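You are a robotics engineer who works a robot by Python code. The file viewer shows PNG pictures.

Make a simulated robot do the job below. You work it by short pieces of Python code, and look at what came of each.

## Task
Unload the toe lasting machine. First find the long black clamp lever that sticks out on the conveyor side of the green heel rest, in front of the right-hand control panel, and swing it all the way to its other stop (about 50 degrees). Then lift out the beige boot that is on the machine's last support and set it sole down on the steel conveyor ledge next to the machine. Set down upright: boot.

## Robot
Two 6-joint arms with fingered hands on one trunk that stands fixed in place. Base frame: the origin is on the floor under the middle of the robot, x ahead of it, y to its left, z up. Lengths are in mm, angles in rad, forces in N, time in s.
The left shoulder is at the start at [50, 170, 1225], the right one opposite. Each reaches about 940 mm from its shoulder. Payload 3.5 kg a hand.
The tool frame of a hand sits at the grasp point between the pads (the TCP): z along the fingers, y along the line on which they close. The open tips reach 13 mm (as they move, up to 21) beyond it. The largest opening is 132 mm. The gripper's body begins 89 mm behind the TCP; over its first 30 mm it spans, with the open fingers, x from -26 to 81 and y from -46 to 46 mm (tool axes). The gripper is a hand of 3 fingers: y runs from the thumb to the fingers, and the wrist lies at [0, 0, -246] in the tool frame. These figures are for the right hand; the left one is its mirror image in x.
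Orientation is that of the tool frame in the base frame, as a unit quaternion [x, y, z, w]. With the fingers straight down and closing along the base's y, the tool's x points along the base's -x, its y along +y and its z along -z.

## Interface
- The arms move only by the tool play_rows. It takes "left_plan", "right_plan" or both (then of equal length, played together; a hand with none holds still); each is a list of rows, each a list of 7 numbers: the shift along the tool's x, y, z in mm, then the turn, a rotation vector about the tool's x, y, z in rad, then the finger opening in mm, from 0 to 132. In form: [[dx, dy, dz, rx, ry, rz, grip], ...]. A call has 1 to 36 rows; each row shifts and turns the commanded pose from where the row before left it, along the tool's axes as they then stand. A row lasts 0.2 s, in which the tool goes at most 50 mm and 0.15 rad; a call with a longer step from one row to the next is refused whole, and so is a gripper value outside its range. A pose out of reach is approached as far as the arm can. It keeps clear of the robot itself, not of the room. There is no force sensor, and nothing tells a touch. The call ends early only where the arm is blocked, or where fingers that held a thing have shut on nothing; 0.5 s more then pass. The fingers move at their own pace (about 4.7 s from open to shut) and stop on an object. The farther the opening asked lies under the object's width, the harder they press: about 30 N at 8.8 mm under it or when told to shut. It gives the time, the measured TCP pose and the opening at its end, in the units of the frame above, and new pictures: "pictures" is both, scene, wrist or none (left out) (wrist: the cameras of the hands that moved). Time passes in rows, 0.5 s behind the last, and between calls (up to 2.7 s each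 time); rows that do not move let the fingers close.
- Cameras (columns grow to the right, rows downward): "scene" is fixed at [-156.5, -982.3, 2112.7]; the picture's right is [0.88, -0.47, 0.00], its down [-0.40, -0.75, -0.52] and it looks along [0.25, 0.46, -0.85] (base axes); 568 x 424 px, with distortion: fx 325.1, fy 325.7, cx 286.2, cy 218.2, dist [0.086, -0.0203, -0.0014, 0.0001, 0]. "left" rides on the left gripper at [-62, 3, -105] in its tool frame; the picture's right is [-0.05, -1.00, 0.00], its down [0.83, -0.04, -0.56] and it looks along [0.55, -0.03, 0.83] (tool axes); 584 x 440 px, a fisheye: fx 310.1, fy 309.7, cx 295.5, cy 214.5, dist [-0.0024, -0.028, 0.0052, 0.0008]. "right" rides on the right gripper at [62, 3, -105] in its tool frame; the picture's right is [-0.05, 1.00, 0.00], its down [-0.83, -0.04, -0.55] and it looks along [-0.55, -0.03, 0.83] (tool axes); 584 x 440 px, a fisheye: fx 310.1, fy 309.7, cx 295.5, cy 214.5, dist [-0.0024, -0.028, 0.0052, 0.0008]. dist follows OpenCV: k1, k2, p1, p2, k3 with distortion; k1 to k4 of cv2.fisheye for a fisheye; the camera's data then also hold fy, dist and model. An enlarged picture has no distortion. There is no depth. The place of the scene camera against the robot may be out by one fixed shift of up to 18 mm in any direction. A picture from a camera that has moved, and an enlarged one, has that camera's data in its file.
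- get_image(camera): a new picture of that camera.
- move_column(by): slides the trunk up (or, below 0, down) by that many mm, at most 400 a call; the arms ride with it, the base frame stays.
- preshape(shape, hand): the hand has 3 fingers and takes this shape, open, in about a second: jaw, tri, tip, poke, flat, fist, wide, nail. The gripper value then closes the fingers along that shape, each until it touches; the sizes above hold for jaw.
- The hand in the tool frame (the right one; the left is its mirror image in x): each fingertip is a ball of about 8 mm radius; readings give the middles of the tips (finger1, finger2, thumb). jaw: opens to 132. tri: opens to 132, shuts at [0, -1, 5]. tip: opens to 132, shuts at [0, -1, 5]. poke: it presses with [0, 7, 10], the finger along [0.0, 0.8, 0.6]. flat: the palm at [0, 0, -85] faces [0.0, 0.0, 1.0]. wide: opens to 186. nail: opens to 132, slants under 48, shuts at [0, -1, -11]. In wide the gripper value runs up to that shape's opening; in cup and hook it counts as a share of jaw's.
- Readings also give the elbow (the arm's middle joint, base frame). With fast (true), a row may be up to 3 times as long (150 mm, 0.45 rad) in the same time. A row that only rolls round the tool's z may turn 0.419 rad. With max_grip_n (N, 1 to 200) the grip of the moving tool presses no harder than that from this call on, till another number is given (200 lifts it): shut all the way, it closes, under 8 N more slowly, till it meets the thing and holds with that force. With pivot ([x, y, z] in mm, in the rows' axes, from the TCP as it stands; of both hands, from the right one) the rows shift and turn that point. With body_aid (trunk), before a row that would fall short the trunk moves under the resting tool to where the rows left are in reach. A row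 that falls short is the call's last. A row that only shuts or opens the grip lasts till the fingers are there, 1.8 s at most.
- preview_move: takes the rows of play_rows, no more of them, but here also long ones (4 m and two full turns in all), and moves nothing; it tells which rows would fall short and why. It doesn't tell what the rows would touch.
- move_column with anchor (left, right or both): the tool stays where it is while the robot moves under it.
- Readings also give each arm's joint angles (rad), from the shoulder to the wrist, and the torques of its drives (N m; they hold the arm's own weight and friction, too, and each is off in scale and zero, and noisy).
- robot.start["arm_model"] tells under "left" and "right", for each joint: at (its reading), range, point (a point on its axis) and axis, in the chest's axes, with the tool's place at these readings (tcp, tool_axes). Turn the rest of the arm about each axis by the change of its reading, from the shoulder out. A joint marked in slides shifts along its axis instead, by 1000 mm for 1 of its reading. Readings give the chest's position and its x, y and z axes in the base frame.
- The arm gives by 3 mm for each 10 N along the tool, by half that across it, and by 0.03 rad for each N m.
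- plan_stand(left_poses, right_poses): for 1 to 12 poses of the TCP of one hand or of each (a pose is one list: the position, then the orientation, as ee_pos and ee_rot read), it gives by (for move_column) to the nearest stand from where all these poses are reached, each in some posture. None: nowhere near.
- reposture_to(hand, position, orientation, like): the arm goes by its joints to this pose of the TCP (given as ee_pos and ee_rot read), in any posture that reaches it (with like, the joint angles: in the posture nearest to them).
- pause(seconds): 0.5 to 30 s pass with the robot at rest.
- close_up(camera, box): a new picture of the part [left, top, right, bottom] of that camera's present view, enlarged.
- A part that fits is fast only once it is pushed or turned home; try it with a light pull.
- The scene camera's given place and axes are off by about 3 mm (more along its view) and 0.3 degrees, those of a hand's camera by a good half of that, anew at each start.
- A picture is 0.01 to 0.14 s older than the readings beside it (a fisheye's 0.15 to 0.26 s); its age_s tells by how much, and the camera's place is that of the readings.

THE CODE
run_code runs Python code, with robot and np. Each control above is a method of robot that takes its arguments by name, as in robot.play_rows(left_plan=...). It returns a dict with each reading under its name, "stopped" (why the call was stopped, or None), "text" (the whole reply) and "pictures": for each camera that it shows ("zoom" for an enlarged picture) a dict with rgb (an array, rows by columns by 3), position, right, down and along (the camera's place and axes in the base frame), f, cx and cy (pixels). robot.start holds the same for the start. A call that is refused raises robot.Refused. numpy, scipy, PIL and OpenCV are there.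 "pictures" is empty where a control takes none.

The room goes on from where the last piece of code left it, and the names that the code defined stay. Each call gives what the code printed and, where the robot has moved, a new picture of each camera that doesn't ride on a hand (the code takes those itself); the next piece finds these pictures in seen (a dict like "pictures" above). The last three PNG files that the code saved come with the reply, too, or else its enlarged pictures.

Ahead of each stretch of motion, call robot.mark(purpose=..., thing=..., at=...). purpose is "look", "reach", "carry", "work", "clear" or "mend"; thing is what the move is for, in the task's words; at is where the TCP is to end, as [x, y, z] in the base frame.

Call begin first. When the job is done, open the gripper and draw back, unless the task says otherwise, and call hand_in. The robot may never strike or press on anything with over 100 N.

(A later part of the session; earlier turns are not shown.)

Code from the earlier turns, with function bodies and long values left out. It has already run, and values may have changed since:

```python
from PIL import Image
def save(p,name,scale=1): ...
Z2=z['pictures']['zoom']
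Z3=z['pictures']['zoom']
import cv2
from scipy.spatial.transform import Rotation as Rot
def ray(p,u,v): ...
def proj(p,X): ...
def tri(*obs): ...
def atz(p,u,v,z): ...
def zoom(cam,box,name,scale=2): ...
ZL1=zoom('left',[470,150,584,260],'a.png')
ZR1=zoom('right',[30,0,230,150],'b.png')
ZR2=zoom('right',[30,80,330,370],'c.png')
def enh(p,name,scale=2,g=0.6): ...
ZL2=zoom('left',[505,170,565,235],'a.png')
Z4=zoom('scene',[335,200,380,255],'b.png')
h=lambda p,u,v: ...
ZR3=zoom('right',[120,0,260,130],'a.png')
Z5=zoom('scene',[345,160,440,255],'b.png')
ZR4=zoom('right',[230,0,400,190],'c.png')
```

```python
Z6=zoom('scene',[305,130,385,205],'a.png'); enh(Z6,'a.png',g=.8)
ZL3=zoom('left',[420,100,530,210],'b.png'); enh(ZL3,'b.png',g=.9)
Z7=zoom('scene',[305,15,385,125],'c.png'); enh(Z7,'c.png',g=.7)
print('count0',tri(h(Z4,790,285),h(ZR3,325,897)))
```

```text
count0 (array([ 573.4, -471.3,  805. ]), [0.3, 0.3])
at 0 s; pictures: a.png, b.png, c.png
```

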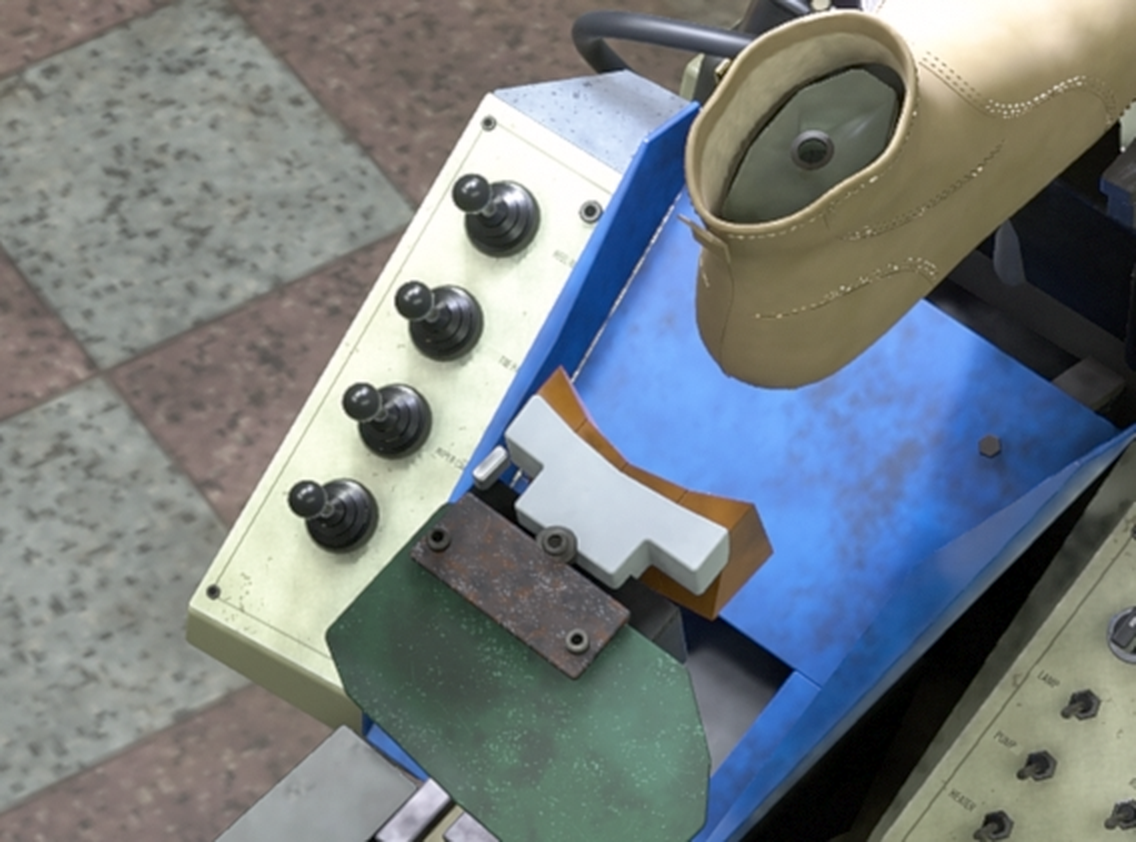

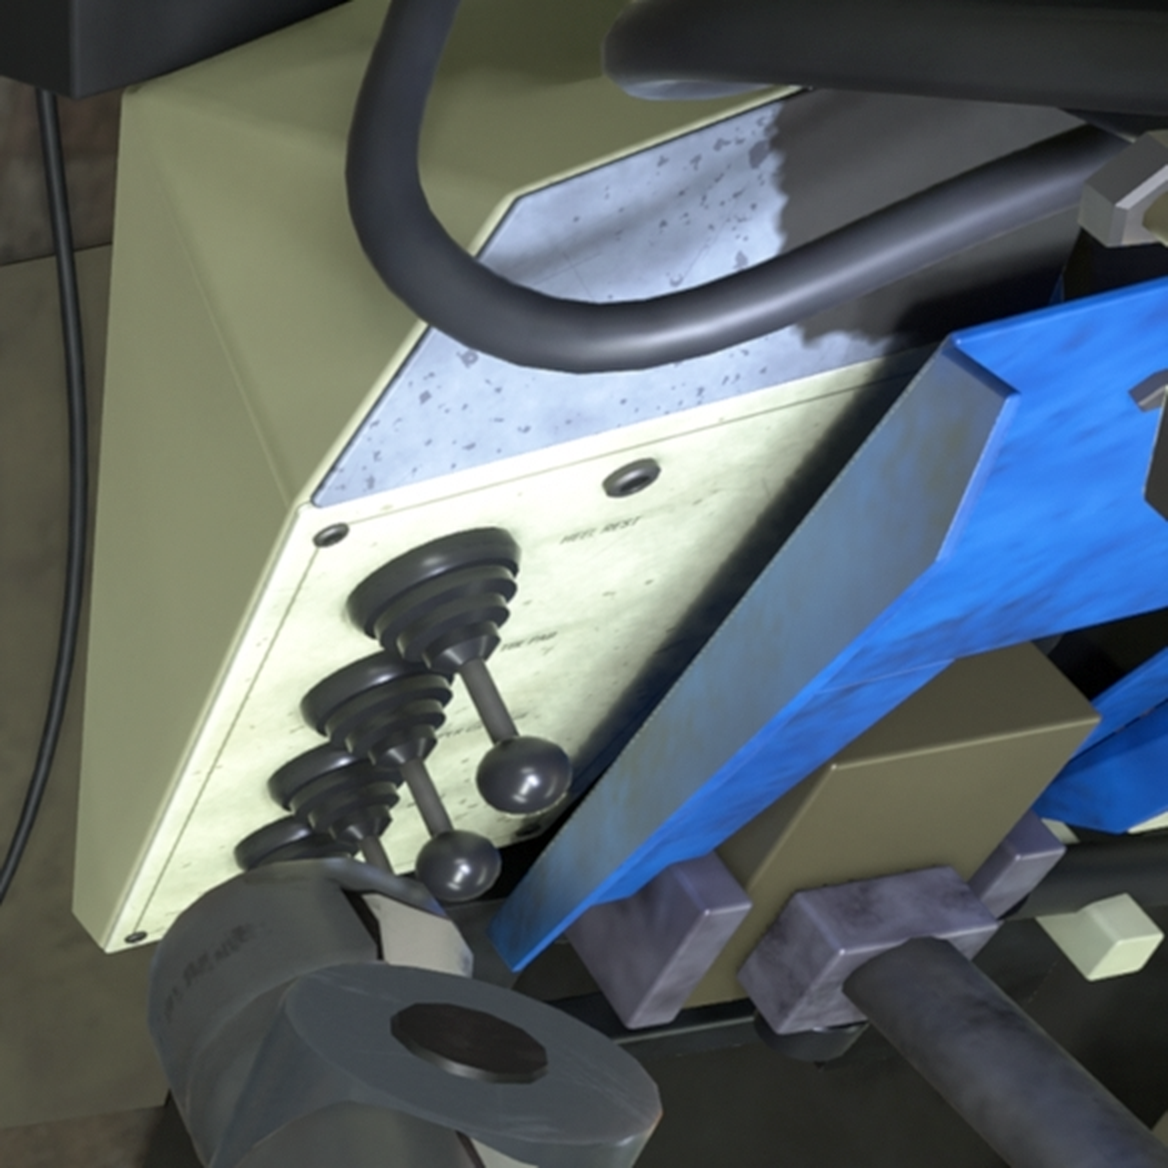

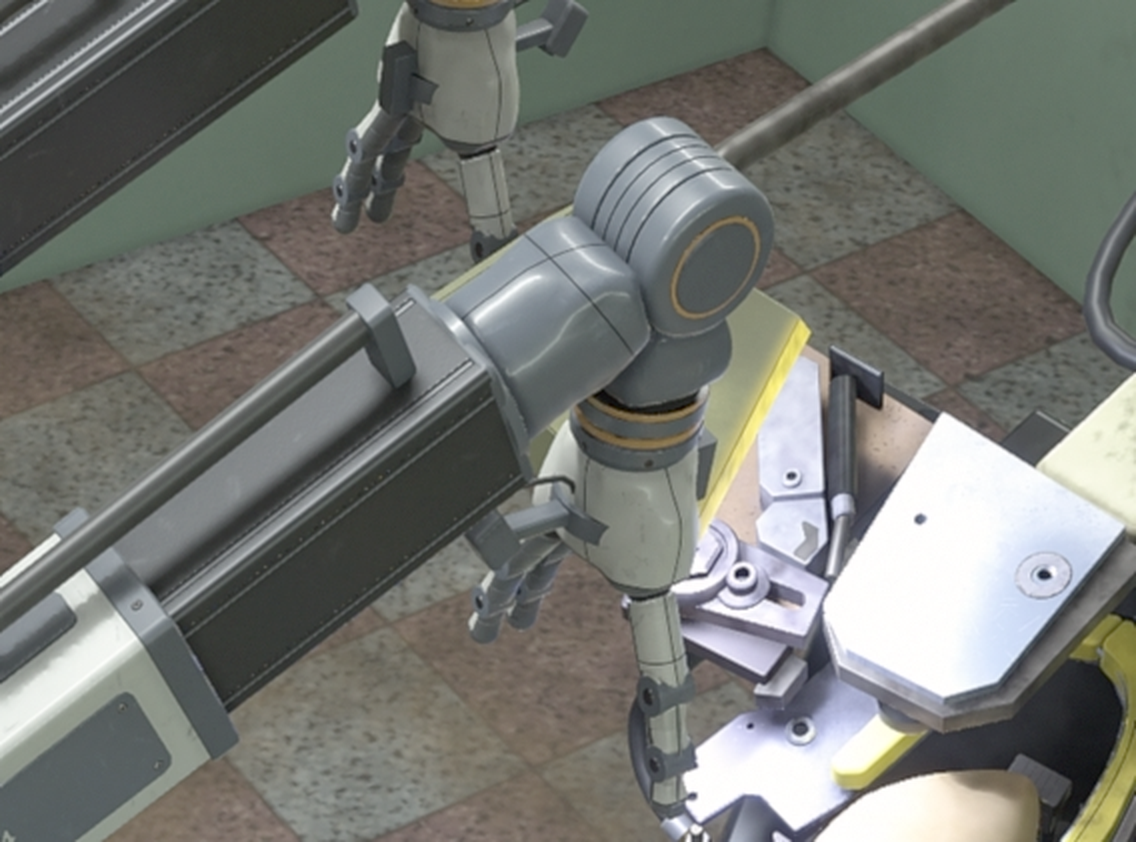

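```python
from scipy.optimize import least_squares
st=robot.start
def tips(side,s):
    R=Rot.from_quat(s[side+'_ee_rot']).as_matrix(); return np.array(s[side+'_ee_pos'])+np.array(s[side+'_fingertips'])@R.T
TR=tips('right',st); TL=tips('left',st)
print(proj(Z7,TR)*2+.5, proj(Z7,TL)*2+.5)
obs=[
 [('s',)+h(Z6,488,123),('r',)+h(ZR4,812,828),('l',)+h(ZL3,331,536)],
 [('s',)+h(Z6,590,211),('r',)+h(ZR4,586,882),('l',)+h(ZL3,632,479)],
 [('s',)+h(Z6,213,592),('r',)+h(ZR4,504,96),('l',)+h(ZL3,135,938)],
 [('s',)+h(Z6,471,193),('r',)+h(ZR4,651,691),('l',)+h(ZL3,523,776)],
 [('s',)+h(Z6,413,300),('r',)+h(ZR4,569,515),('l',)+h(ZL3,458,865)],
 [('s',)+h(Z6,577,639),('r',)+h(ZR1,666,735),('l',)+h(ZL1,937,1019)],
 [('s',)+h(Z6,437,538),('r',)+h(ZR1,817,648),('l',)+h(ZL1,682,1054)],
 [('s',)+h(Z4,462,231),('l',)+h(ZL2,541,533)],
 [('s',)+h(Z4,495,265),('l',)+h(ZL2,605,524)],
 [('s',)+h(Z4,459,306),('l',)+h(ZL2,570,574)],
 [('s',)+h(Z4,421,279),('l',)+h(ZL2,500,588)],
 [('s',)+h(Z4,790,285),('r',)+h(ZR3,325,897)],
 [('s',)+h(Z3,384,501),('r',)+h(ZR2,566,405)],
 [('s',)+h(Z2,548,338),('r',)+h(ZR1,441,612)],
 [('s',)+h(Z2,80,350),('r',)+h(ZR1,1133,580)],
]
fixed=[(TR[0],h(Z7,483,629)),(TR[1],h(Z7,522,618)),(TL[1],h(Z7,345,220)),(TL[0],h(Z7,378,210))]
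def corr(p,x):
    q=dict(p); R=Rot.from_rotvec(x[3:6]).as_matrix()
    q['position']=np.array(p['position'])+x[:3]
    for k in('right','down','along'): q[k]=R@np.array(p[k])
    return q
X0=np.array([tri(*[o[1:] for o in ob])[0] for ob in obs])
def res(x):
    C={'s':x[:6],'r':x[6:12],'l':x[12:18]}; P=x[18:].reshape(-1,3); r=[]
    for X,ob in zip(P,obs):
        for c,p,u,v in ob:
            o,d=ray(corr(p,C[c]),u,v); w=X-o; r+=list(np.cross(w,d)/0.8)
    for X,(p,u,v) in fixed:
        o,d=ray(corr(p,C['s']),u,v); r+=list(np.cross(X-o,d)/2)
    r+=list(x[:3]/9)+list(x[3:6]/0.005)+list(x[6:9]/2)+list(x[9:12]/0.004)+list(x[12:15]/2)+list(x[15:18]/0.004)
    return np.array(r)
sol=least_squares(res,np.r_[np.zeros(18),X0.ravel()],x_scale=np.r_[[1,1,1,.001,.001,.001]*3,np.ones(X0.size)])
np.set_printoptions(suppress=True,precision=3)
print(sol.cost, sol.x[:18].reshape(3,6)); print(sol.x[18:].reshape(-1,3).round(1))
CS,CR,CL=sol.x[:6],sol.x[6:12],sol.x[12:18]
```

```text
[[495.98182653 636.91703931]
 [535.86536874 621.76143821]
 [683.41762753 805.45114038]] [[391.68164159 217.06781989]
 [356.56749196 228.81570076]
 [510.11626156 357.94970861]]
4.85301662505382 [[ 6.355 -2.124 -1.812  0.     0.003 -0.002]
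 [ 1.68  -1.616 -0.887 -0.002 -0.002 -0.001]
 [-0.036 -0.291  0.148 -0.002 -0.    -0.001]]
[[ 625.   -76.4  925. ]
 [ 638.6 -138.2  920.4]
 [ 450.8 -151.8  782.5]
 [ 582.1 -124.   947. ]
 [ 545.8 -142.1  916.8]
 [ 443.1 -390.8 1033.5]
 [ 424.  -326.6 1032.4]
 [ 487.2 -421.4  825.8]
 [ 489.5 -435.4  824.4]
 [ 474.5 -440.6  819.9]
 [ 470.1 -427.4  819.9]
 [ 576.4 -475.2  802.6]
 [ 580.7 -306.5 1138.8]
 [ 399.7 -480.3  998.6]
 [ 329.6 -265.3  742.4]]
at 0 s; pictures: none, as the robot has not moved
```

```python
s=lambda p,u,v:h(corr(p,CS),u,v)
rr=lambda p,u,v:h(corr(p,CR),u,v)
ll=lambda p,u,v:h(corr(p,CL),u,v)
def plane(a,b):
    o,d1=ray(*a); _,d2=ray(*b); n=np.cross(d1,d2); return o,n/np.linalg.norm(n)
def hit(a,pl):
    o,d=ray(*a); return (o+d*((pl[0]-o)@pl[1])/(d@pl[1])).round(1)
plL=plane(ll(ZL2,570,429),ll(ZL2,830,412))
for uv in [(437,203),(560,385),(670,549),(705,603)]:
    print('lever',uv,hit(s(Z4,*uv),plL))
print('blk2',tri(s(Z4,643,195),ll(ZL2,778,282)),tri(s(Z4,604,240),ll(ZL2,722,346)),tri(s(Z4,524,183),ll(ZL2,556,377)))
plH=plane(ll(ZL2,907,470),ll(ZL2,920,850))
for uv in [(670,585),(520,641)]: print('handle',hit(s(Z4,*uv),plH))
print('slide top',tri(rr(ZR3,866,744),ll(ZL2,133,284)),tri(rr(ZR3,645,835),ll(ZL2,513,213)))
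print('purple L',tri(rr(ZR3,836,508),ll(ZL3,710,910)),tri(rr(ZR3,752,254),ll(ZL3,630,1027),s(Z4,115,72)))
print('purple mid',tri(rr(ZR3,698,502),ll(ZL2,146,548)),tri(rr(ZR3,638,323),ll(ZL2,55,664),s(Z4,207,70)))
print('blue corner',tri(rr(ZR3,1033,393),ll(ZL3,516,970)))
print('panel screw', tri(s(Z4,662,306),rr(ZR3,403,792)))
```

```text
lever (437, 203) [ 496.7 -400.   804.7]
lever (560, 385) [ 498.4 -467.3  793.5]
lever (670, 549) [ 499.8 -526.3  783.5]
lever (705, 603) [ 500.  -545.1  780. ]
blk2 (array([ 544. , -436. ,  823.8]), [0.0, 0.0]) (array([ 527.4, -441.1,  817.8]), [0.0, 0.0]) (array([ 518.3, -412.2,  817. ]), [0.2, 0.2])
handle [ 491.6 -537.   785.7]
handle [ 422.  -546.2  829.3]
slide top (array([ 542.1, -296.6,  835.6]), [0.2, 0.2]) (array([ 560.5, -361.4,  836.1]), [0.5, 0.5])
purple L (array([ 490.1, -296.3,  822.6]), [0.2, 0.2]) (array([ 436.8, -310.4,  802. ]), [0.7, 0.2, 0.5])
purple mid (array([ 487.5, -325.1,  840.9]), [0.3, 0.3]) (array([ 451.1, -335.2,  826.1]), [0.6, 0.5, 0.3])
blue corner (array([ 470.2, -241.6,  829.1]), [0.2, 0.2])
panel screw (array([ 551.3, -453.5,  778.5]), [1.4, 1.4])
at 0 s; pictures: none, as the robot has not moved
```

```python
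Z8=zoom('scene',[370,215,470,300],'a.png'); enh(Z8,'a.png',g=.9)
Z9=zoom('scene',[220,230,440,390],'b.png'); enh(Z9,'b.png',g=.9)
Z10=zoom('scene',[336,205,362,226],'c.png'); enh(Z10,'c.png',g=.45)
```

```text
at 0 s; pictures: a.png, b.png, c.png
```

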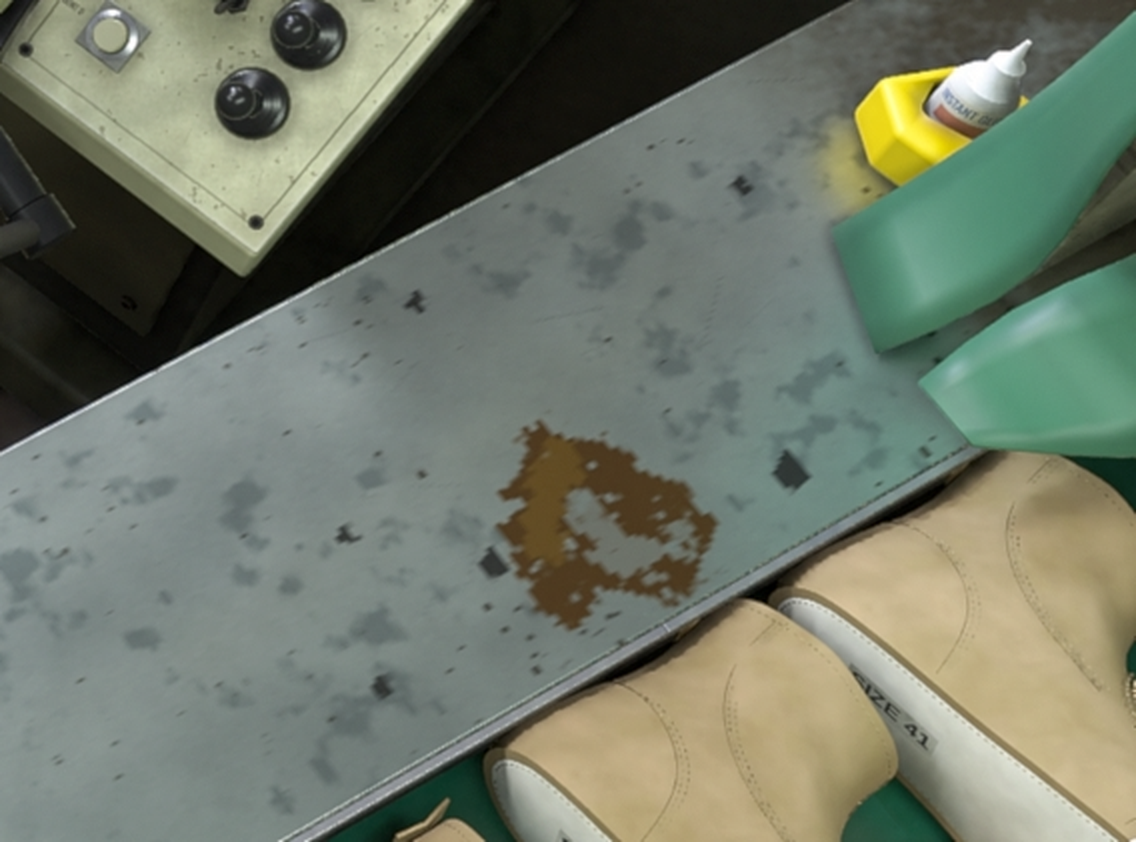

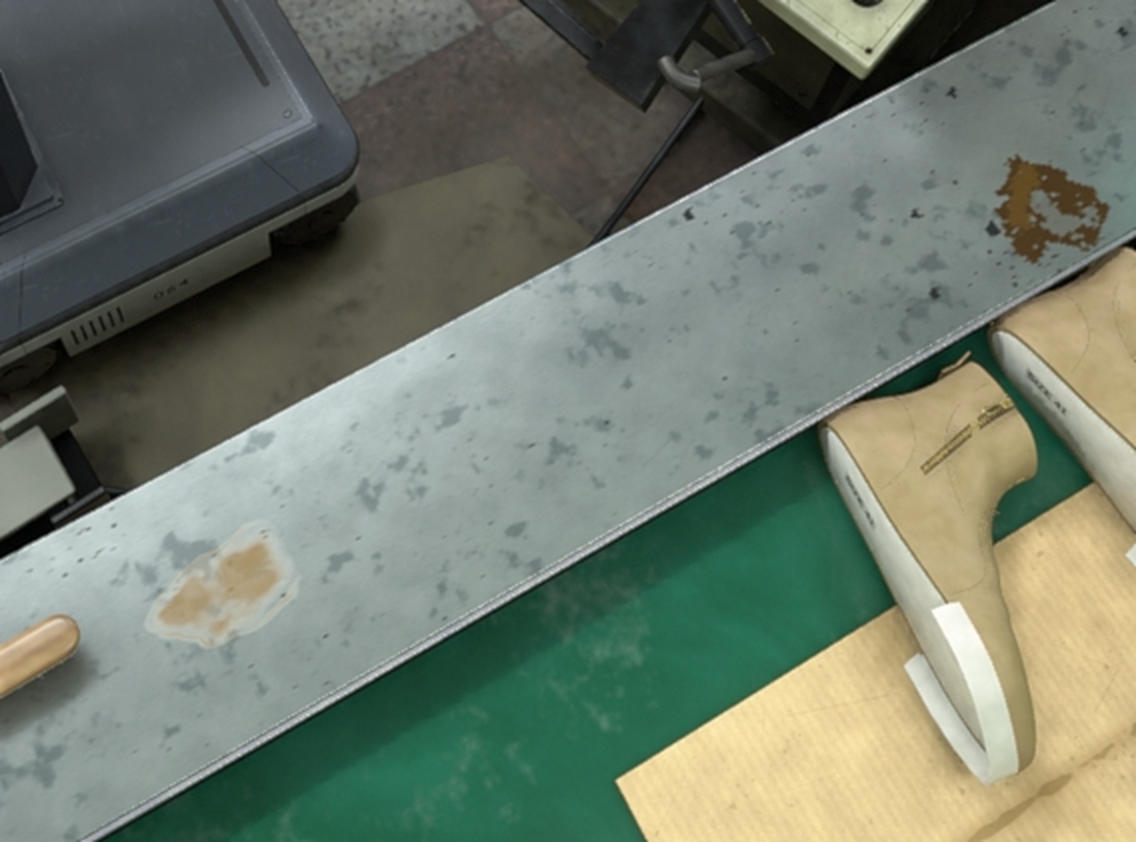

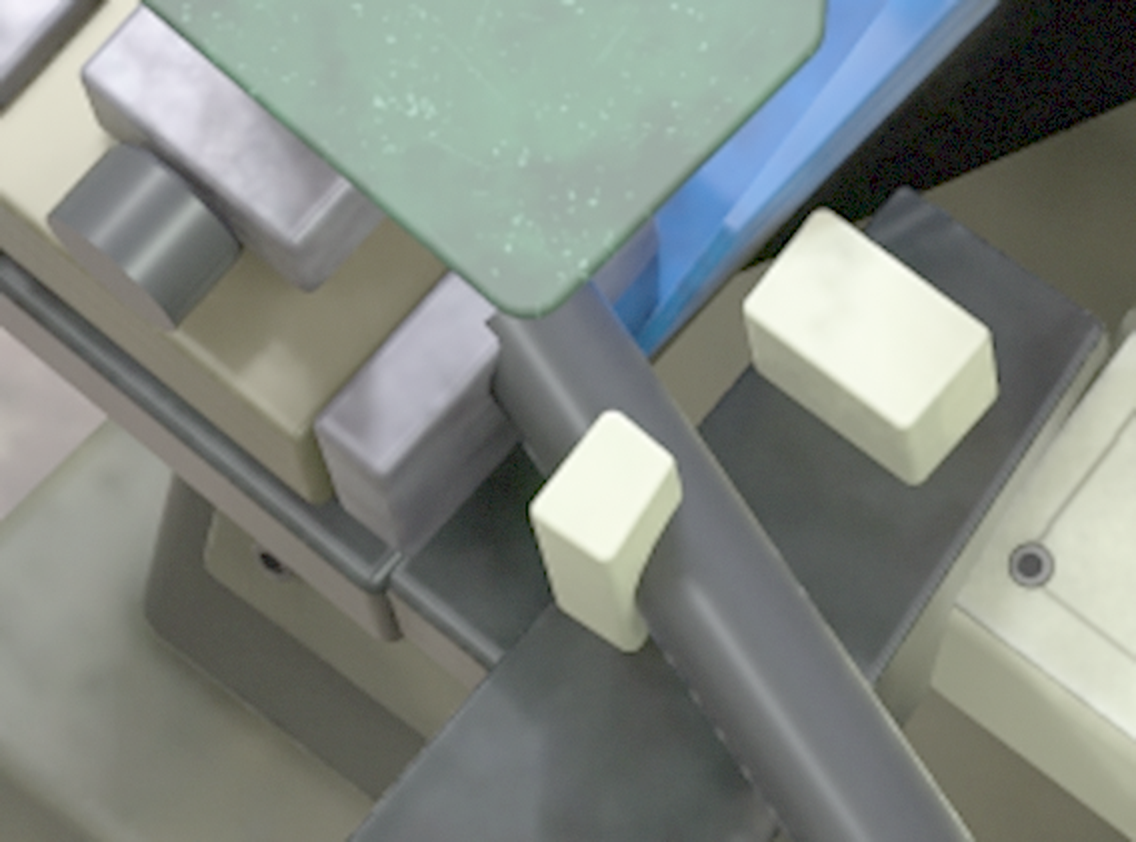

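```python
print(tri(s(Z8,790,470),rr(ZR2,203,392)),tri(s(Z8,494,563),rr(ZR2,89,181)),tri(s(Z8,346,535),rr(ZR2,93,89)),tri(s(Z8,381,686),rr(ZR1,409,909)),tri(s(Z8,346,535),rr(ZR1,524,951)),tri(s(Z9,605,423),rr(ZR1,296,517)),tri(s(Z9,605,423),rr(ZR1,149,495)))
```

```text
(array([ 692.9, -797.9,  820.7]), [0.0, 0.0]) (array([ 554.8, -771.4,  821. ]), [0.7, 0.7]) (array([ 508. , -731.7,  820.8]), [0.7, 0.7]) (array([ 479.1, -791.9,  821.1]), [1.0, 1.0]) (array([ 508.2, -731.7,  820.5]), [0.8, 0.8]) (array([ 247.2, -757. ,  743.8]), [36.5, 36.5]) (array([ 245.1, -770. ,  795.2]), [48.4, 48.4])
at 0 s; pictures: none, as the robot has not moved
```

```python
ZLEDGE=821
for uv in [(0,562),(590,245),(1050,2),(80,840),(820,408),(1130,228),(80,635)]: print(uv,atz(*s(Z9,*uv),ZLEDGE))
for uv in [(835,230),(878,350),(920,380)]: print('green thing',atz(*s(Z8,*uv),ZLEDGE+10))
yaw=np.radians(15.7); t=np.radians(20)
ex=np.array([np.cos(t)*np.cos(yaw),np.cos(t)*np.sin(yaw),np.sin(t)]); ey=np.array([-np.sin(yaw),np.cos(yaw),0]); ez=np.cross(ex,ey)
G=tri(s(Z2,548,338),rr(ZR1,441,612))[0]
print('green',[hit(s(Z2,*uv),(G,ez)) for uv in [(548,338),(642,250),(649,190),(628,100),(290,72),(310,130)]])
print('green r',[hit(rr(ZR1,*uv),(G,ez)) for uv in [(441,612),(510,772),(570,815),(655,843),(800,475),(728,462)]])
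# black frame bar
F=tri(s(Z6,345,727),rr(ZR3,1055,382)); print('frame',F)
print([hit(s(Z4,*uv),(F[0],ez)) for uv in [(187,620),(350,730),(697,192),(603,126)]])
# left panel plane & mirror
P=sol.x[18:].reshape(-1,3); n=np.cross(P[1]-P[0],P[2]-P[0]); n/=np.linalg.norm(n); n*=np.sign(n[2]); print(n)
nR=n-2*(n@ey)*ey; C0=np.array([551.3,-329,835.8])
mir=lambda X:X-2*((X-C0)@ey)*ey
print(nR,mir(P[0]),mir(P[2]))
pp=(np.array([551.3,-453.5,778.5]),nR)
print([hit(s(Z5,*uv),pp) for uv in [(297,543),(521,713),(866,303),(604,127),(525,686),(836,311),(522,578)]])
```

```text
(0, 562) [-249.8 -631.2  821. ]
(590, 245) [ 260.5 -628.5  821. ]
(1050, 2) [ 733.7 -629.3  821. ]
(80, 840) [-270.9 -824.2  821. ]
(820, 408) [ 343.7 -823.   821. ]
(1130, 228) [ 651.5 -823.   821. ]
(80, 635) [-218.6 -704.9  821. ]
green thing [ 783. -721.  831.]
green thing [ 758.5 -774.5  831. ]
green thing [ 764.4 -793.9  831. ]
green [array([ 400.2, -480.5,  998.7]), array([ 445.9, -472. , 1015.6]), array([ 460.4, -453.5, 1022.5]), array([ 473.2, -418.4, 1030.4]), array([ 376.7, -329.5, 1005.4]), array([ 370.8, -355. , 1000.8])]
green r [array([ 399.2, -480.1,  998.4]), array([ 446.9, -472.5, 1015.9]), array([ 461.8, -451.7, 1023.2]), array([ 472.7, -417.9, 1030.3]), array([ 377.8, -326.7, 1006.1]), array([ 372.2, -351.7, 1001.6])]
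frame (array([ 465. , -242.7,  780.4]), [0.1, 0.1])
[array([ 379.8, -456.9,  729.4]), array([ 402.4, -513.5,  731.8]), array([ 572.5, -432.6,  799.4]), array([ 561.3, -398.3,  798.8])]
[-0.573 -0.186  0.798]
[-0.586 -0.14   0.798] [ 745.82  -506.197  925.006] [ 557.802 -532.599  782.455]
[array([ 539.2, -449.7,  770.2]), array([ 579.3, -590.8,  775. ]), array([ 782.9, -535. ,  934.1]), array([ 741.3, -382.7,  930.3]), array([ 586.8, -581.3,  782.2]), array([ 772. , -529. ,  927.2]), array([ 610.4, -537.2,  807.2])]
at 0 s; pictures: none, as the robot has not moved
```

```python
Z11=zoom('scene',[365,255,510,390],'a.png'); enh(Z11,'a.png',g=.9)
ZR5=zoom('right',[140,190,320,370],'b.png'); enh(ZR5,'b.png',g=1.0)
ZL4=zoom('left',[520,110,584,260],'c.png'); enh(ZL4,'c.png',g=.8)
print(Z4['f'],Z7['f'],Z3['f'])
print('tab',tri(s(Z3,259,566),rr(ZR2,352,128)),tri(s(Z3,283,586),rr(ZR2,293,156)))
print('toe',tri(s(Z3,765,235),rr(ZR2,915,872)))
print('plate',tri(s(Z3,648,128),rr(ZR2,843,1015)),tri(s(Z3,648,128),rr(ZR2,880,940)),tri(s(Z3,518,68),rr(ZR2,1058,897)))
```

```text
2498.5 1303.4 1736.5
tab (array([ 513.3, -317.7, 1148.1]), [0.3, 0.3]) (array([ 516.4, -331.1, 1149.4]), [1.2, 1.2])
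toe (array([ 809.9, -253.1, 1130.6]), [1.2, 1.2])
plate (array([ 728.3, -246.2, 1219. ]), [6.6, 6.6]) (array([ 736.8, -238.9, 1201.1]), [0.6, 0.6]) (array([ 718.5, -182.9, 1197.9]), [0.9, 0.9])
at 0 s; pictures: a.png, b.png, c.png
```

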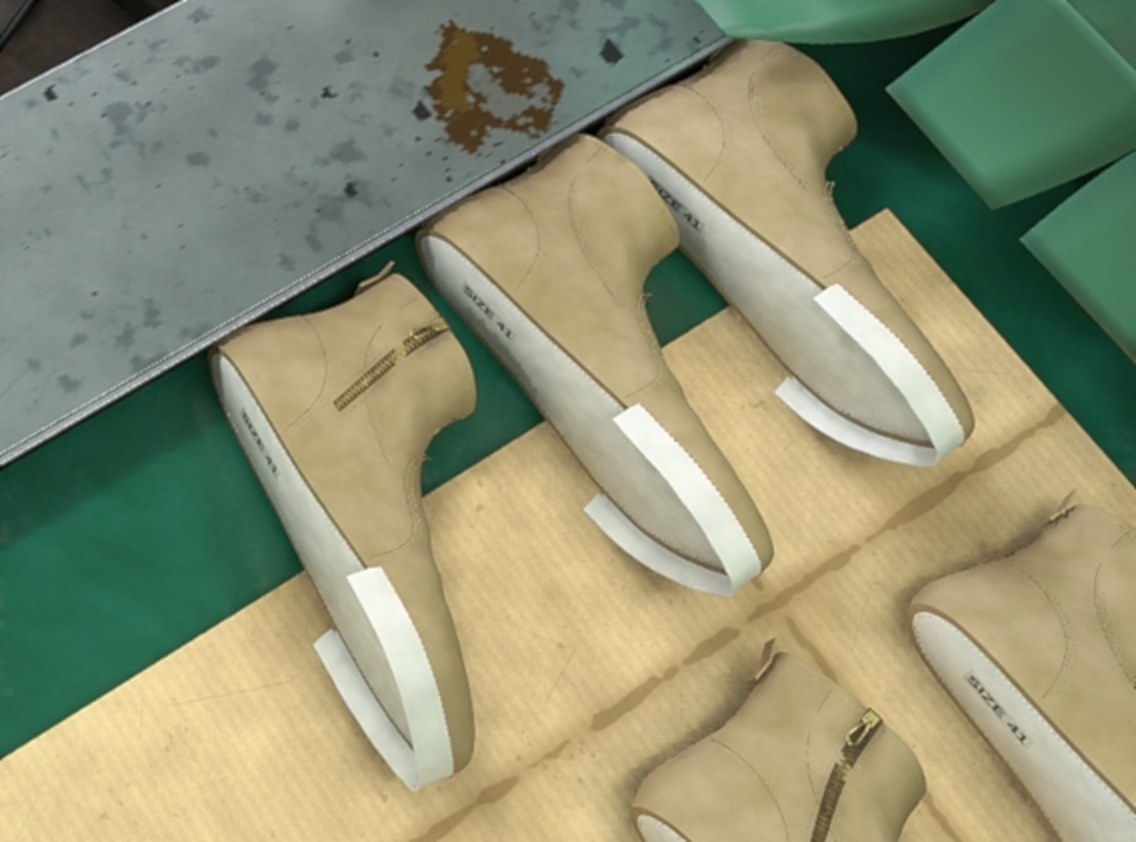

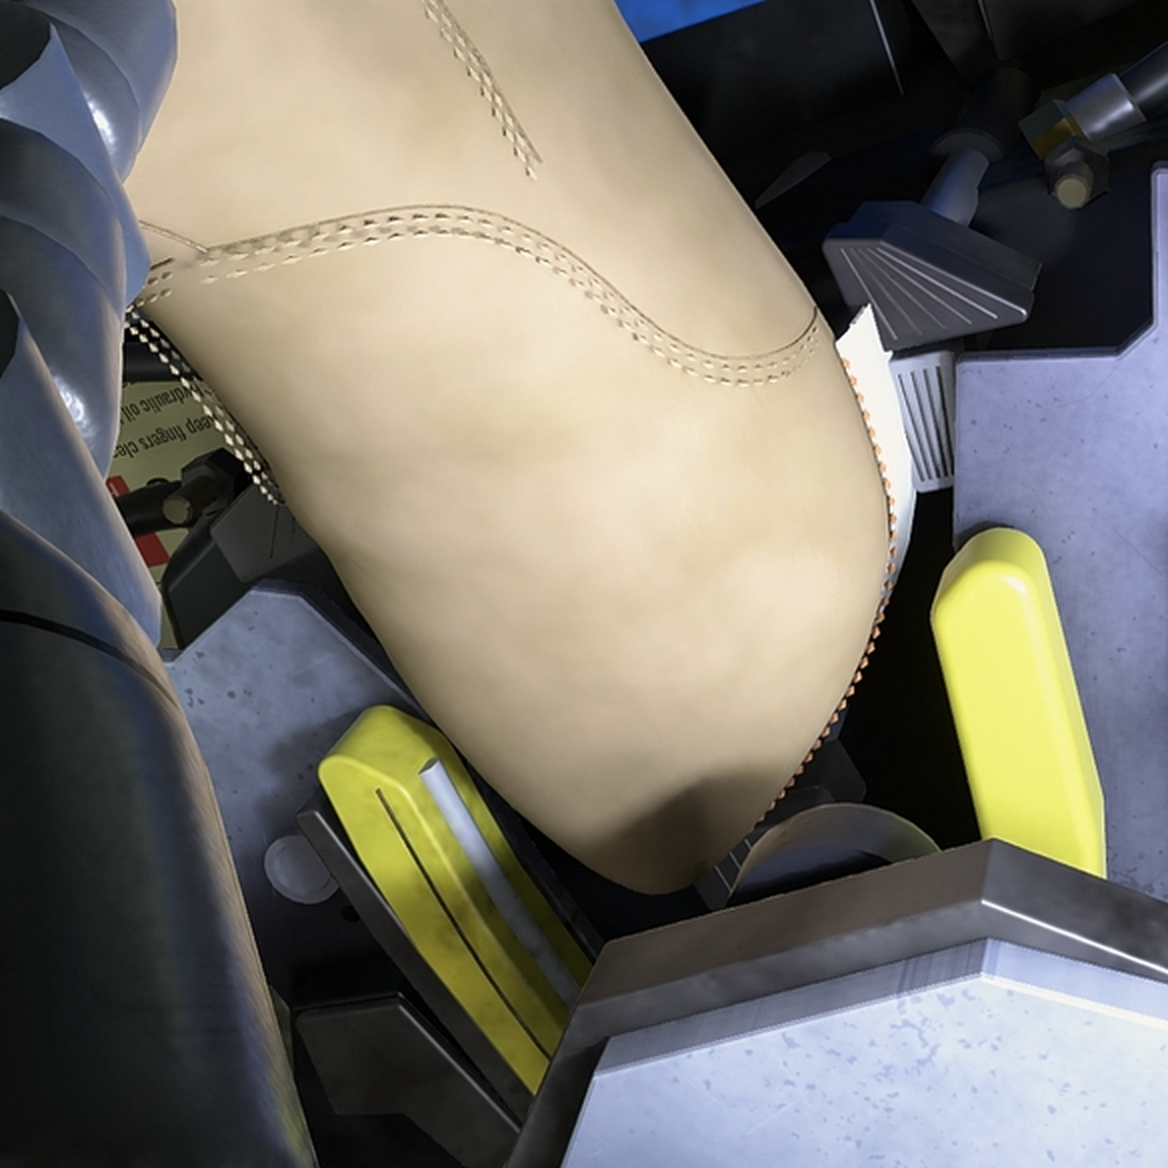

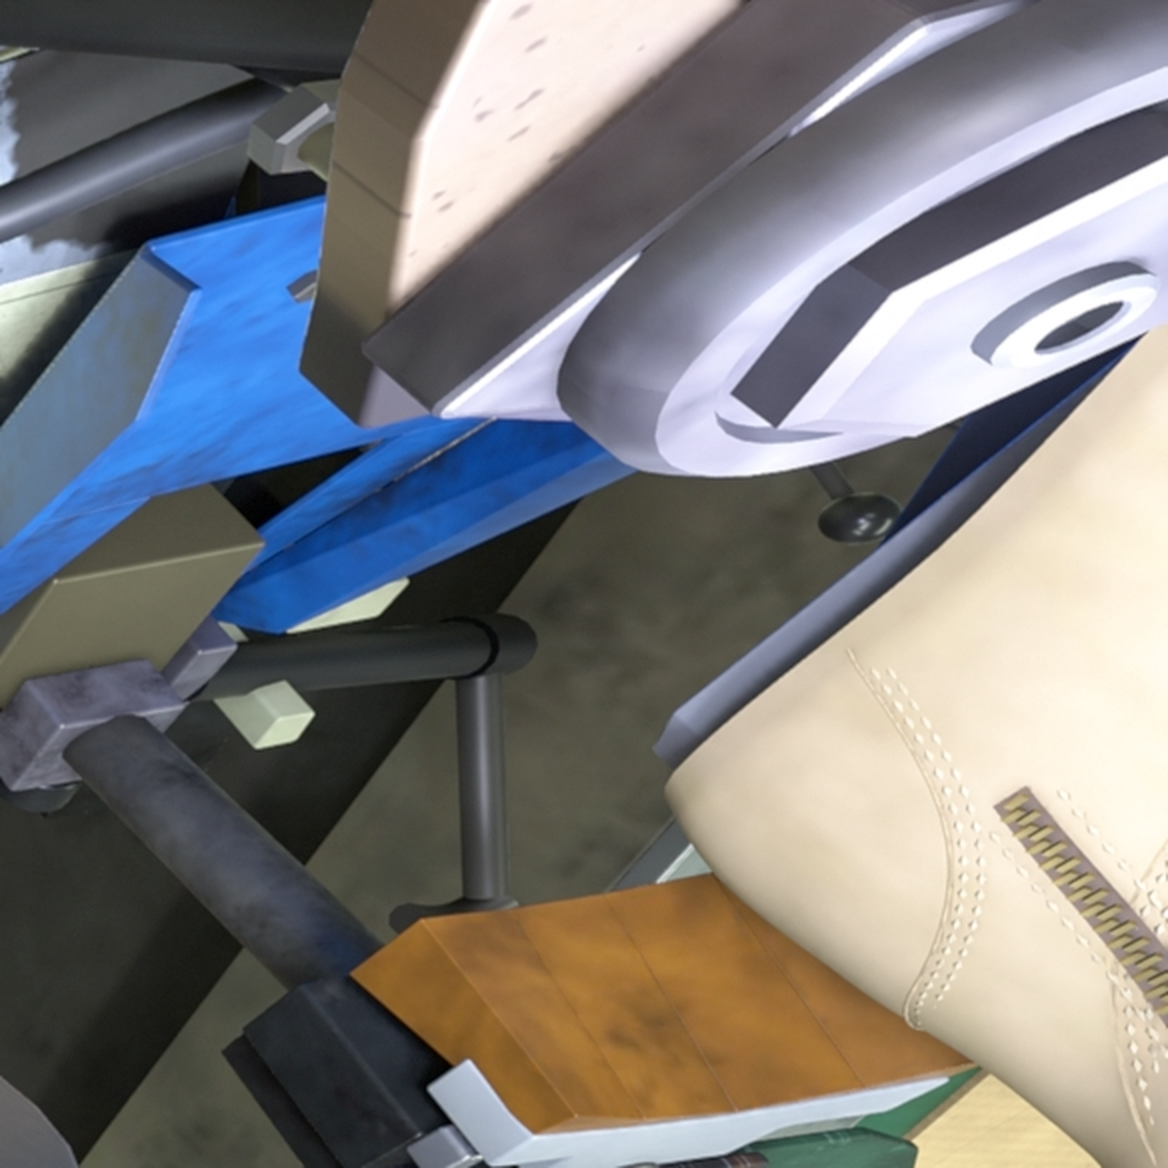

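```python
print('ball',tri(s(Z4,986,384),ll(ZL4,860,519)))
U=lambda v:np.array(v,float)/np.linalg.norm(v)
def seg(a,b,r0,r1=None,step=5):
    a=np.array(a,float);b=np.array(b,float); n=max(2,int(np.linalg.norm(b-a)/step)+1); t=np.linspace(0,1,n)[:,None]
    r1=r0 if r1 is None else r1
    return np.c_[a+(b-a)*t, r0+(r1-r0)*t]
def quad(a,b,c,d,r,step=8):
    A=seg(a,d,r,step=step); n=len(A); B=np.linspace(b,c,n)
    return np.vstack([seg(A[i,:3],B[i],r,step=step) for i in range(n)])
PIV=np.array([496.6,-395,805.5]); LD=U([3.3,-145.1,-24.7])
OB={
 'green':np.vstack([quad([400,-480,999],[447,-472,1016],[440,-320,1030],[370,-335,1003],4),quad([447,-472,1016],[473,-418,1030],[445,-320,1035],[420,-330,1020],4)]),
 'heel':np.vstack([seg([480,-400,1030],[460,-305,1030],28),seg([500,-395,990],[475,-305,990],35),seg([478,-355,830],[425,-365,980],18),seg([440,-385,970],[430,-340,970],35)]),
 'panel':quad([539,-450,770],[579,-591,775],[783,-535,934],[741,-383,930],1),
 'ctrl':np.vstack([seg([610,-537,807],[578,-545,851],11),seg([576,-475,800],[606,-467,823],12)]),
 'bar':quad([380,-457,729],[402,-513,732],[572,-433,799],[561,-398,799],1),
 'blk':np.vstack([seg([481,-431,816],[493,-428,785],11),seg([524,-412,812],[535,-436,812],12)]),
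 'ledge':quad([0,-629,821],[0,-823,821],[750,-823,821],[750,-629,821],1,step=12),
 'boot':np.vstack([seg([535,-320,1125],[590,-303,1150],36),seg([575,-310,1050],[790,-250,1115],42)]),
 'toepad':quad([737,-250,1190],[712,-175,1190],[820,-125,1230],[855,-235,1230],20),
}
HANDLE=np.vstack([seg([492,-537,786],[418,-546.5,832],8.5),seg([418,-548,832],[403,-521,832],8.5)])
SH=np.array([50,-170,1225.])
def hand(p,R,g,sh=SH):
    w=g/2+8; parts={}
    f=[]
    for x,sg in[(0,-1),(13,1),(-13,1)]:
        f+= [seg([x,sg*33,-95],[x,sg*(w+6),-30],14,12),seg([x,sg*(w+6),-30],[x,sg*w,5],12,8)]
    parts['fing']=np.vstack(f)
    parts['palm']=np.vstack([seg([0,-18,-112],[0,18,-112],30),seg([0,0,-120],[0,0,-200],34),seg([0,0,-200],[0,0,-246],40,50)])
    parts['cam']=seg([64,-8,-107],[64,14,-107],19)
    for k in parts: parts[k][:,:3]=p+parts[k][:,:3]@R.T
    W=p-246*R[:,2]; d=U(W-sh)
    parts['arm']=np.vstack([seg(sh,sh+d*300,52,step=15),seg(sh+d*300,W,40,step=10)])
    return parts
from scipy.spatial.distance import cdist
def clear(p,R,g,obs,sh=SH,top=3):
    H=hand(np.array(p,float),R,g,sh); out=[]
    for a,A in H.items():
        for b,B in obs.items():
            out.append((round(float((cdist(A[:,:3],B[:,:3])-A[:,3:4]-B[:,3]).min()),1),a,b))
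    return sorted(out)[:top]
def leverR(th,ph):
    y0=U(np.cross([0,0,1],LD)); n0=np.cross(LD,y0)
    Rp=Rot.from_rotvec(LD*np.radians(ph)).as_matrix(); y=Rp@y0; n=Rp@n0
    z=-(n*np.cos(np.radians(th))+LD*np.sin(np.radians(th)))
    return np.c_[np.cross(y,z),y,z]
O2=dict(OB,handle=HANDLE)
for r_ in (90,100):
  for th in (10,15,20,25):
    for ph in (0,10,20,30):
        R=leverR(th,ph); p=PIV+LD*r_+2*R[:,2]; W=p-246*R[:,2]
        print(r_,th,ph,W.round(),round(np.linalg.norm(W-SH)),clear(p,R,46,O2,top=4))
```

```text
ball (array([ 582.2, -547. ,  846.3]), [0.2, 0.2])
90 10 0 [ 500. -566. 1020.] 634 [(6.4, 'arm', 'green'), (7.0, 'fing', 'bar'), (13.1, 'fing', 'panel'), (17.0, 'fing', 'blk')]
90 10 10 [ 459. -566. 1017.] 606 [(10.0, 'fing', 'bar'), (10.7, 'arm', 'green'), (14.9, 'fing', 'panel'), (17.0, 'fing', 'blk')]
90 10 20 [ 418. -565. 1006.] 583 [(4.5, 'fing', 'bar'), (12.6, 'arm', 'green'), (17.0, 'fing', 'blk'), (18.5, 'fing', 'panel')]
90 10 30 [ 380. -563.  988.] 565 [(-0.7, 'fing', 'bar'), (7.0, 'fing', 'handle'), (7.4, 'palm', 'handle'), (16.8, 'fing', 'blk')]
90 15 0 [ 501. -585. 1012.] 649 [(7.6, 'fing', 'bar'), (11.1, 'arm', 'green'), (12.7, 'fing', 'panel'), (17.9, 'fing', 'blk')]
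90 15 10 [ 460. -586. 1009.] 623 [(10.2, 'fing', 'bar'), (14.1, 'fing', 'panel'), (15.1, 'arm', 'green'), (17.3, 'fing', 'blk')]
90 15 20 [ 420. -585.  998.] 601 [(4.6, 'fing', 'bar'), (16.1, 'fing', 'handle'), (16.7, 'fing', 'blk'), (17.5, 'fing', 'panel')]
90 15 30 [ 383. -583.  981.] 584 [(-0.6, 'fing', 'bar'), (2.9, 'palm', 'handle'), (3.0, 'fing', 'handle'), (16.6, 'fing', 'blk')]
90 20 0 [ 501. -604. 1002.] 665 [(8.3, 'fing', 'bar'), (12.4, 'fing', 'panel'), (13.8, 'arm', 'green'), (18.3, 'fing', 'blk')]
90 20 10 [ 462. -605.  999.] 640 [(10.3, 'fing', 'bar'), (13.5, 'fing', 'panel'), (16.0, 'fing', 'handle'), (17.2, 'fing', 'blk')]
90 20 20 [ 423. -604.  989.] 619 [(4.8, 'fing', 'bar'), (10.2, 'fing', 'handle'), (13.4, 'palm', 'handle'), (16.3, 'fing', 'blk')]
90 20 30 [ 387. -602.  972.] 603 [(-2.2, 'palm', 'handle'), (-0.7, 'fing', 'handle'), (-0.4, 'fing', 'bar'), (16.5, 'fing', 'blk')]
90 25 0 [ 502. -622.  991.] 681 [(9.2, 'fing', 'bar'), (11.9, 'fing', 'panel'), (15.2, 'arm', 'green'), (16.4, 'fing', 'handle')]
90 25 10 [ 463. -623.  988.] 657 [(10.6, 'fing', 'bar'), (11.2, 'fing', 'handle'), (13.0, 'fing', 'panel'), (16.8, 'fing', 'blk')]
90 25 20 [ 426. -622.  978.] 638 [(4.2, 'fing', 'handle'), (5.1, 'fing', 'bar'), (9.2, 'palm', 'handle'), (16.0, 'fing', 'panel')]
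90 25 30 [ 391. -620.  962.] 623 [(-6.9, 'palm', 'handle'), (-5.1, 'fing', 'handle'), (-0.1, 'fing', 'bar'), (16.6, 'fing', 'blk')]
100 10 0 [ 501. -576. 1019.] 641 [(10.3, 'arm', 'green'), (14.0, 'fing', 'panel'), (15.2, 'fing', 'bar'), (17.7, 'fing', 'handle')]
100 10 10 [ 459. -576. 1015.] 613 [(11.7, 'fing', 'bar'), (14.5, 'arm', 'green'), (15.5, 'fing', 'handle'), (16.0, 'fing', 'panel')]
100 10 20 [ 418. -575. 1004.] 590 [(7.2, 'fing', 'bar'), (12.4, 'fing', 'handle'), (17.9, 'arm', 'green'), (19.1, 'fing', 'panel')]
100 10 30 [ 380. -573.  987.] 573 [(2.3, 'fing', 'handle'), (3.7, 'palm', 'handle'), (4.2, 'fing', 'bar'), (23.5, 'fing', 'panel')]
100 15 0 [ 501. -595. 1010.] 656 [(14.4, 'fing', 'panel'), (14.6, 'fing', 'handle'), (14.7, 'arm', 'green'), (15.5, 'fing', 'bar')]
100 15 10 [ 460. -596. 1007.] 630 [(11.4, 'fing', 'handle'), (11.6, 'fing', 'bar'), (15.2, 'fing', 'panel'), (18.9, 'arm', 'green')]
100 15 20 [ 421. -595.  996.] 608 [(7.1, 'fing', 'bar'), (7.1, 'fing', 'handle'), (14.8, 'palm', 'handle'), (18.1, 'fing', 'panel')]
100 15 30 [ 383. -593.  979.] 592 [(-1.5, 'fing', 'handle'), (-1.1, 'palm', 'handle'), (3.8, 'fing', 'bar'), (22.5, 'fing', 'panel')]
100 20 0 [ 502. -614. 1001.] 672 [(11.3, 'fing', 'handle'), (14.1, 'fing', 'panel'), (15.9, 'fing', 'bar'), (17.4, 'arm', 'green')]
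100 20 10 [ 462. -615.  997.] 647 [(7.1, 'fing', 'handle'), (11.6, 'fing', 'bar'), (14.6, 'fing', 'panel'), (22.5, 'arm', 'green')]
100 20 20 [ 423. -614.  987.] 627 [(1.6, 'fing', 'handle'), (7.0, 'fing', 'bar'), (11.3, 'palm', 'handle'), (17.3, 'fing', 'panel')]
100 20 30 [ 387. -612.  970.] 611 [(-6.1, 'fing', 'handle'), (-5.3, 'palm', 'handle'), (3.5, 'fing', 'bar'), (21.5, 'fing', 'panel')]
100 25 0 [ 502. -632.  989.] 688 [(7.7, 'fing', 'handle'), (13.8, 'fing', 'panel'), (16.4, 'fing', 'bar'), (18.5, 'arm', 'green')]
100 25 10 [ 464. -633.  986.] 665 [(2.8, 'fing', 'handle'), (11.7, 'fing', 'bar'), (14.0, 'fing', 'panel'), (23.7, 'palm', 'handle')]
100 25 20 [ 426. -632.  976.] 646 [(-3.7, 'fing', 'handle'), (7.0, 'fing', 'bar'), (8.9, 'palm', 'handle'), (16.5, 'fing', 'panel')]
100 25 30 [ 391. -630.  960.] 631 [(-12.3, 'fing', 'handle'), (-7.7, 'palm', 'handle'), (3.2, 'fing', 'bar'), (20.7, 'fing', 'panel')]
at 0 s; pictures: none, as the robot has not moved
```

```python
from scipy.interpolate import CubicSpline, PchipInterpolator
from scipy.spatial.transform import RotationSpline
print('zip top',tri(s(Z3,298,422),rr(ZR2,600,352)))
def pose(o): return np.array(o['right_ee_pos'],float),Rot.from_quat(o['right_ee_rot']).as_matrix()
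def path(wps,n,ease=True):
    P=np.array([w[0] for w in wps],float); Rs=Rot.from_matrix([w[1] for w in wps])
    dr=[(Rs[i].inv()*Rs[i+1]).magnitude() for i in range(len(P)-1)]
    d=np.r_[0,np.cumsum(np.hypot(np.linalg.norm(np.diff(P,axis=0),axis=1),150*np.array(dr)))]; d/=d[-1]
    v=np.ones(n)
    if ease:
        k=np.arange(n); v=np.minimum(1,np.minimum((k+1)/3.5,(n-k)/4.5))
    u=np.cumsum(v)/v.sum(); u[-1]=1
    pp=CubicSpline(d,P,bc_type='natural')(u); RR=RotationSpline(d,Rs)(u).as_matrix()
    g=np.interp(u,d,[w[2] for w in wps])
    return list(zip(pp,RR,g))
def rows(cur,pts):
    p,R=cur; out=[]
    for q,Q,g in pts:
        out.append([float(x) for x in np.r_[R.T@(q-p),Rot.from_matrix(R.T@Q).as_rotvec(),g]]); p,R=q,Q
    return out
def show(o):
    print('stopped',o['stopped'],'t',o['time'])
    for k in ['right_ee_pos','right_ee_rot','right_opening','right_fingertips','right_joint angles','right_joint torques','chest position']: print(k,o[k])
HD=U([-69.6,-9.2,43.6]); HB=np.array([500,-535.9,780.5])
yt=U(-LD-(-LD@HD)*HD); zt=-U(np.array([0,0,1.])-yt[2]*yt); Rg=np.c_[np.cross(yt,zt),yt,zt]
Rg=Rot.from_rotvec(-HD*np.radians(6)).as_matrix()@Rg
PG=HB+HD*46
print(Rg,PG,PG-246*Rg[:,2])
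O3=dict(OB,hook=seg([418,-552,832],[403,-521,832],9),rod=seg(PIV,PIV+LD*155,12))
print(clear(PG+4*Rg[:,2],Rg,46,O3,top=5))
cur=pose(st)
pre=PG-85*Rg[:,2]
Rm=Rot.from_rotvec([-0.04,-0.06,0]).as_matrix()@cur[1]
pts=path([(cur[0],cur[1],132),([545,-330,1226],Rm,100),([505,-500,1185],Rm,70),([468,-580,1040],Rot.from_matrix([cur[1],Rg]).mean([1,2]).as_matrix(),46),(pre,Rg,46)],21)
for p,R,g in pts: print(p.round(),round(g),round(np.linalg.norm(p-246*R[:,2]-SH)),clear(p,R,g,O3,top=2))
rw=rows(cur,pts); print(max(np.linalg.norm(r[:3]) for r in rw))
print(robot.preview_move(right_plan=rw)['text'])
```

```text
zip top (array([ 557.8, -275. , 1163.4]), [0.2, 0.2])
[[-0.999  0.032 -0.004]
 [ 0.03   0.966  0.255]
 [ 0.012  0.255 -0.967]] [ 461.26  -541.021  804.768] [ 462.204 -603.836 1042.612]
[(9.7, 'fing', 'rod'), (25.6, 'fing', 'hook'), (31.3, 'fing', 'ledge'), (42.6, 'arm', 'green'), (43.7, 'fing', 'bar')]
[ 560. -179. 1222.] 130 563 [(45.6, 'fing', 'boot'), (129.7, 'fing', 'toepad')]
[ 558. -200. 1223.] 126 561 [(38.2, 'fing', 'boot'), (122.5, 'fing', 'toepad')]
[ 556. -232. 1225.] 119 559 [(34.5, 'fing', 'boot'), (118.3, 'fing', 'toepad')]
[ 553. -269. 1226.] 112 558 [(41.9, 'fing', 'boot'), (124.1, 'fing', 'toepad')]
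[ 548. -306. 1226.] 105 558 [(50.7, 'fing', 'boot'), (128.0, 'palm', 'boot')]
[ 543. -344. 1226.] 98 560 [(34.3, 'fing', 'boot'), (129.0, 'palm', 'boot')]
[ 536. -382. 1223.] 91 563 [(35.9, 'fing', 'boot'), (135.3, 'palm', 'boot')]
[ 528. -419. 1218.] 85 567 [(51.0, 'fing', 'boot'), (145.3, 'palm', 'boot')]
[ 519. -454. 1208.] 79 571 [(71.7, 'fing', 'boot'), (135.3, 'fing', 'heel')]
[ 509. -487. 1193.] 73 578 [(94.1, 'fing', 'boot'), (125.9, 'fing', 'heel')]
[ 500. -515. 1173.] 67 585 [(117.1, 'fing', 'boot'), (118.8, 'fing', 'heel')]
[ 490. -539. 1146.] 62 594 [(113.4, 'fing', 'heel'), (118.5, 'fing', 'green')]
[ 482. -558. 1114.] 57 603 [(97.6, 'fing', 'green'), (110.6, 'fing', 'heel')]
[ 474. -572. 1079.] 52 612 [(79.6, 'fing', 'green'), (110.4, 'fing', 'heel')]
[ 468. -580. 1043.] 46 618 [(69.0, 'fing', 'green'), (112.9, 'fing', 'heel')]
[ 465. -582. 1006.] 46 621 [(65.0, 'fing', 'green'), (112.1, 'fing', 'heel')]
[ 463. -579.  969.] 46 621 [(60.7, 'fing', 'green'), (98.7, 'palm', 'green')]
[ 462. -573.  936.] 46 621 [(62.7, 'fing', 'green'), (82.0, 'palm', 'green')]
[ 462. -568.  912.] 46 621 [(64.9, 'fing', 'green'), (72.6, 'fing', 'hook')]
[ 462. -565.  895.] 46 622 [(58.8, 'fing', 'hook'), (62.2, 'fing', 'ledge')]
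[ 462. -563.  887.] 46 623 [(52.2, 'fing', 'hook'), (56.2, 'fing', 'ledge')]
38.744217091878774
every row is in reach
right fingertips at the last pose, as now bent (base frame): [[453.0, -491.0, 900.0], [477.0, -491.0, 899.0], [460.0, -635.0, 862.0]]
at 0 s; pictures: scene
```

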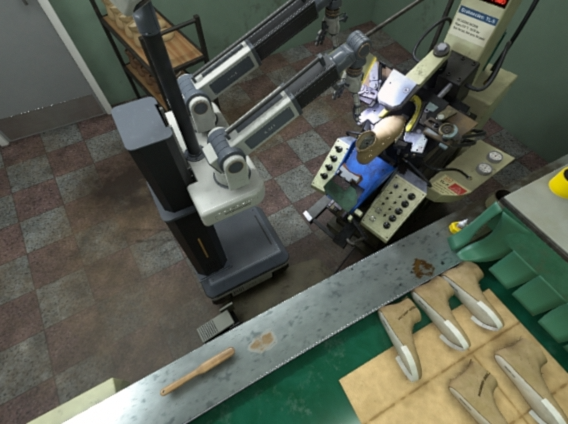

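```python
Rm=Rot.from_rotvec([0.02,-0.09,0]).as_matrix()@cur[1]
pts=path([(cur[0],cur[1],132),([536,-330,1228],Rm,95),([500,-500,1185],Rm,62),([468,-580,1040],Rot.from_matrix([cur[1],Rg]).mean([1,2]).as_matrix(),46),(pre,Rg,46)],21)
rw=rows(cur,pts)
pv=robot.preview_move(right_plan=rw)['text']; print(pv)
if pv.startswith('every row'):
    robot.mark(purpose='reach',thing='long black clamp lever',at=PG.round().tolist())
    o=robot.play_rows(right_plan=rw,pictures='wrist'); show(o); CMD=(pre,Rg)
    R1=o['pictures']['right']; enh(R1,'a.png',g=.8)
    Z12=zoom('scene',[310,160,420,265],'b.png'); enh(Z12,'b.png',g=.7)
```

```text
every row is in reach
right fingertips at the last pose, as now bent (base frame): [[453.0, -491.0, 899.0], [477.0, -491.0, 899.0], [460.0, -635.0, 862.0]]
stopped None t 5.4
right_ee_pos [460.5, -566.0, 884.2]
right_ee_rot [0.017, 0.992, 0.127, -0.003]
right_opening 45.9
right_fingertips [[11.6, 30.9, 5.2], [-11.0, 30.6, 4.3], [-0.4, -32.5, 3.4]]
right_joint angles [0.846, 1.396, 0.0, 0.215, 0.171, -1.599, -2.395]
right_joint torques [-0.26, 13.62, -0.7, -4.52, 0.38, -0.15, 0.01]
chest position [-2.7, 11.8, 1226.0]
at 5 s; pictures: scene, a.png, b.png
```

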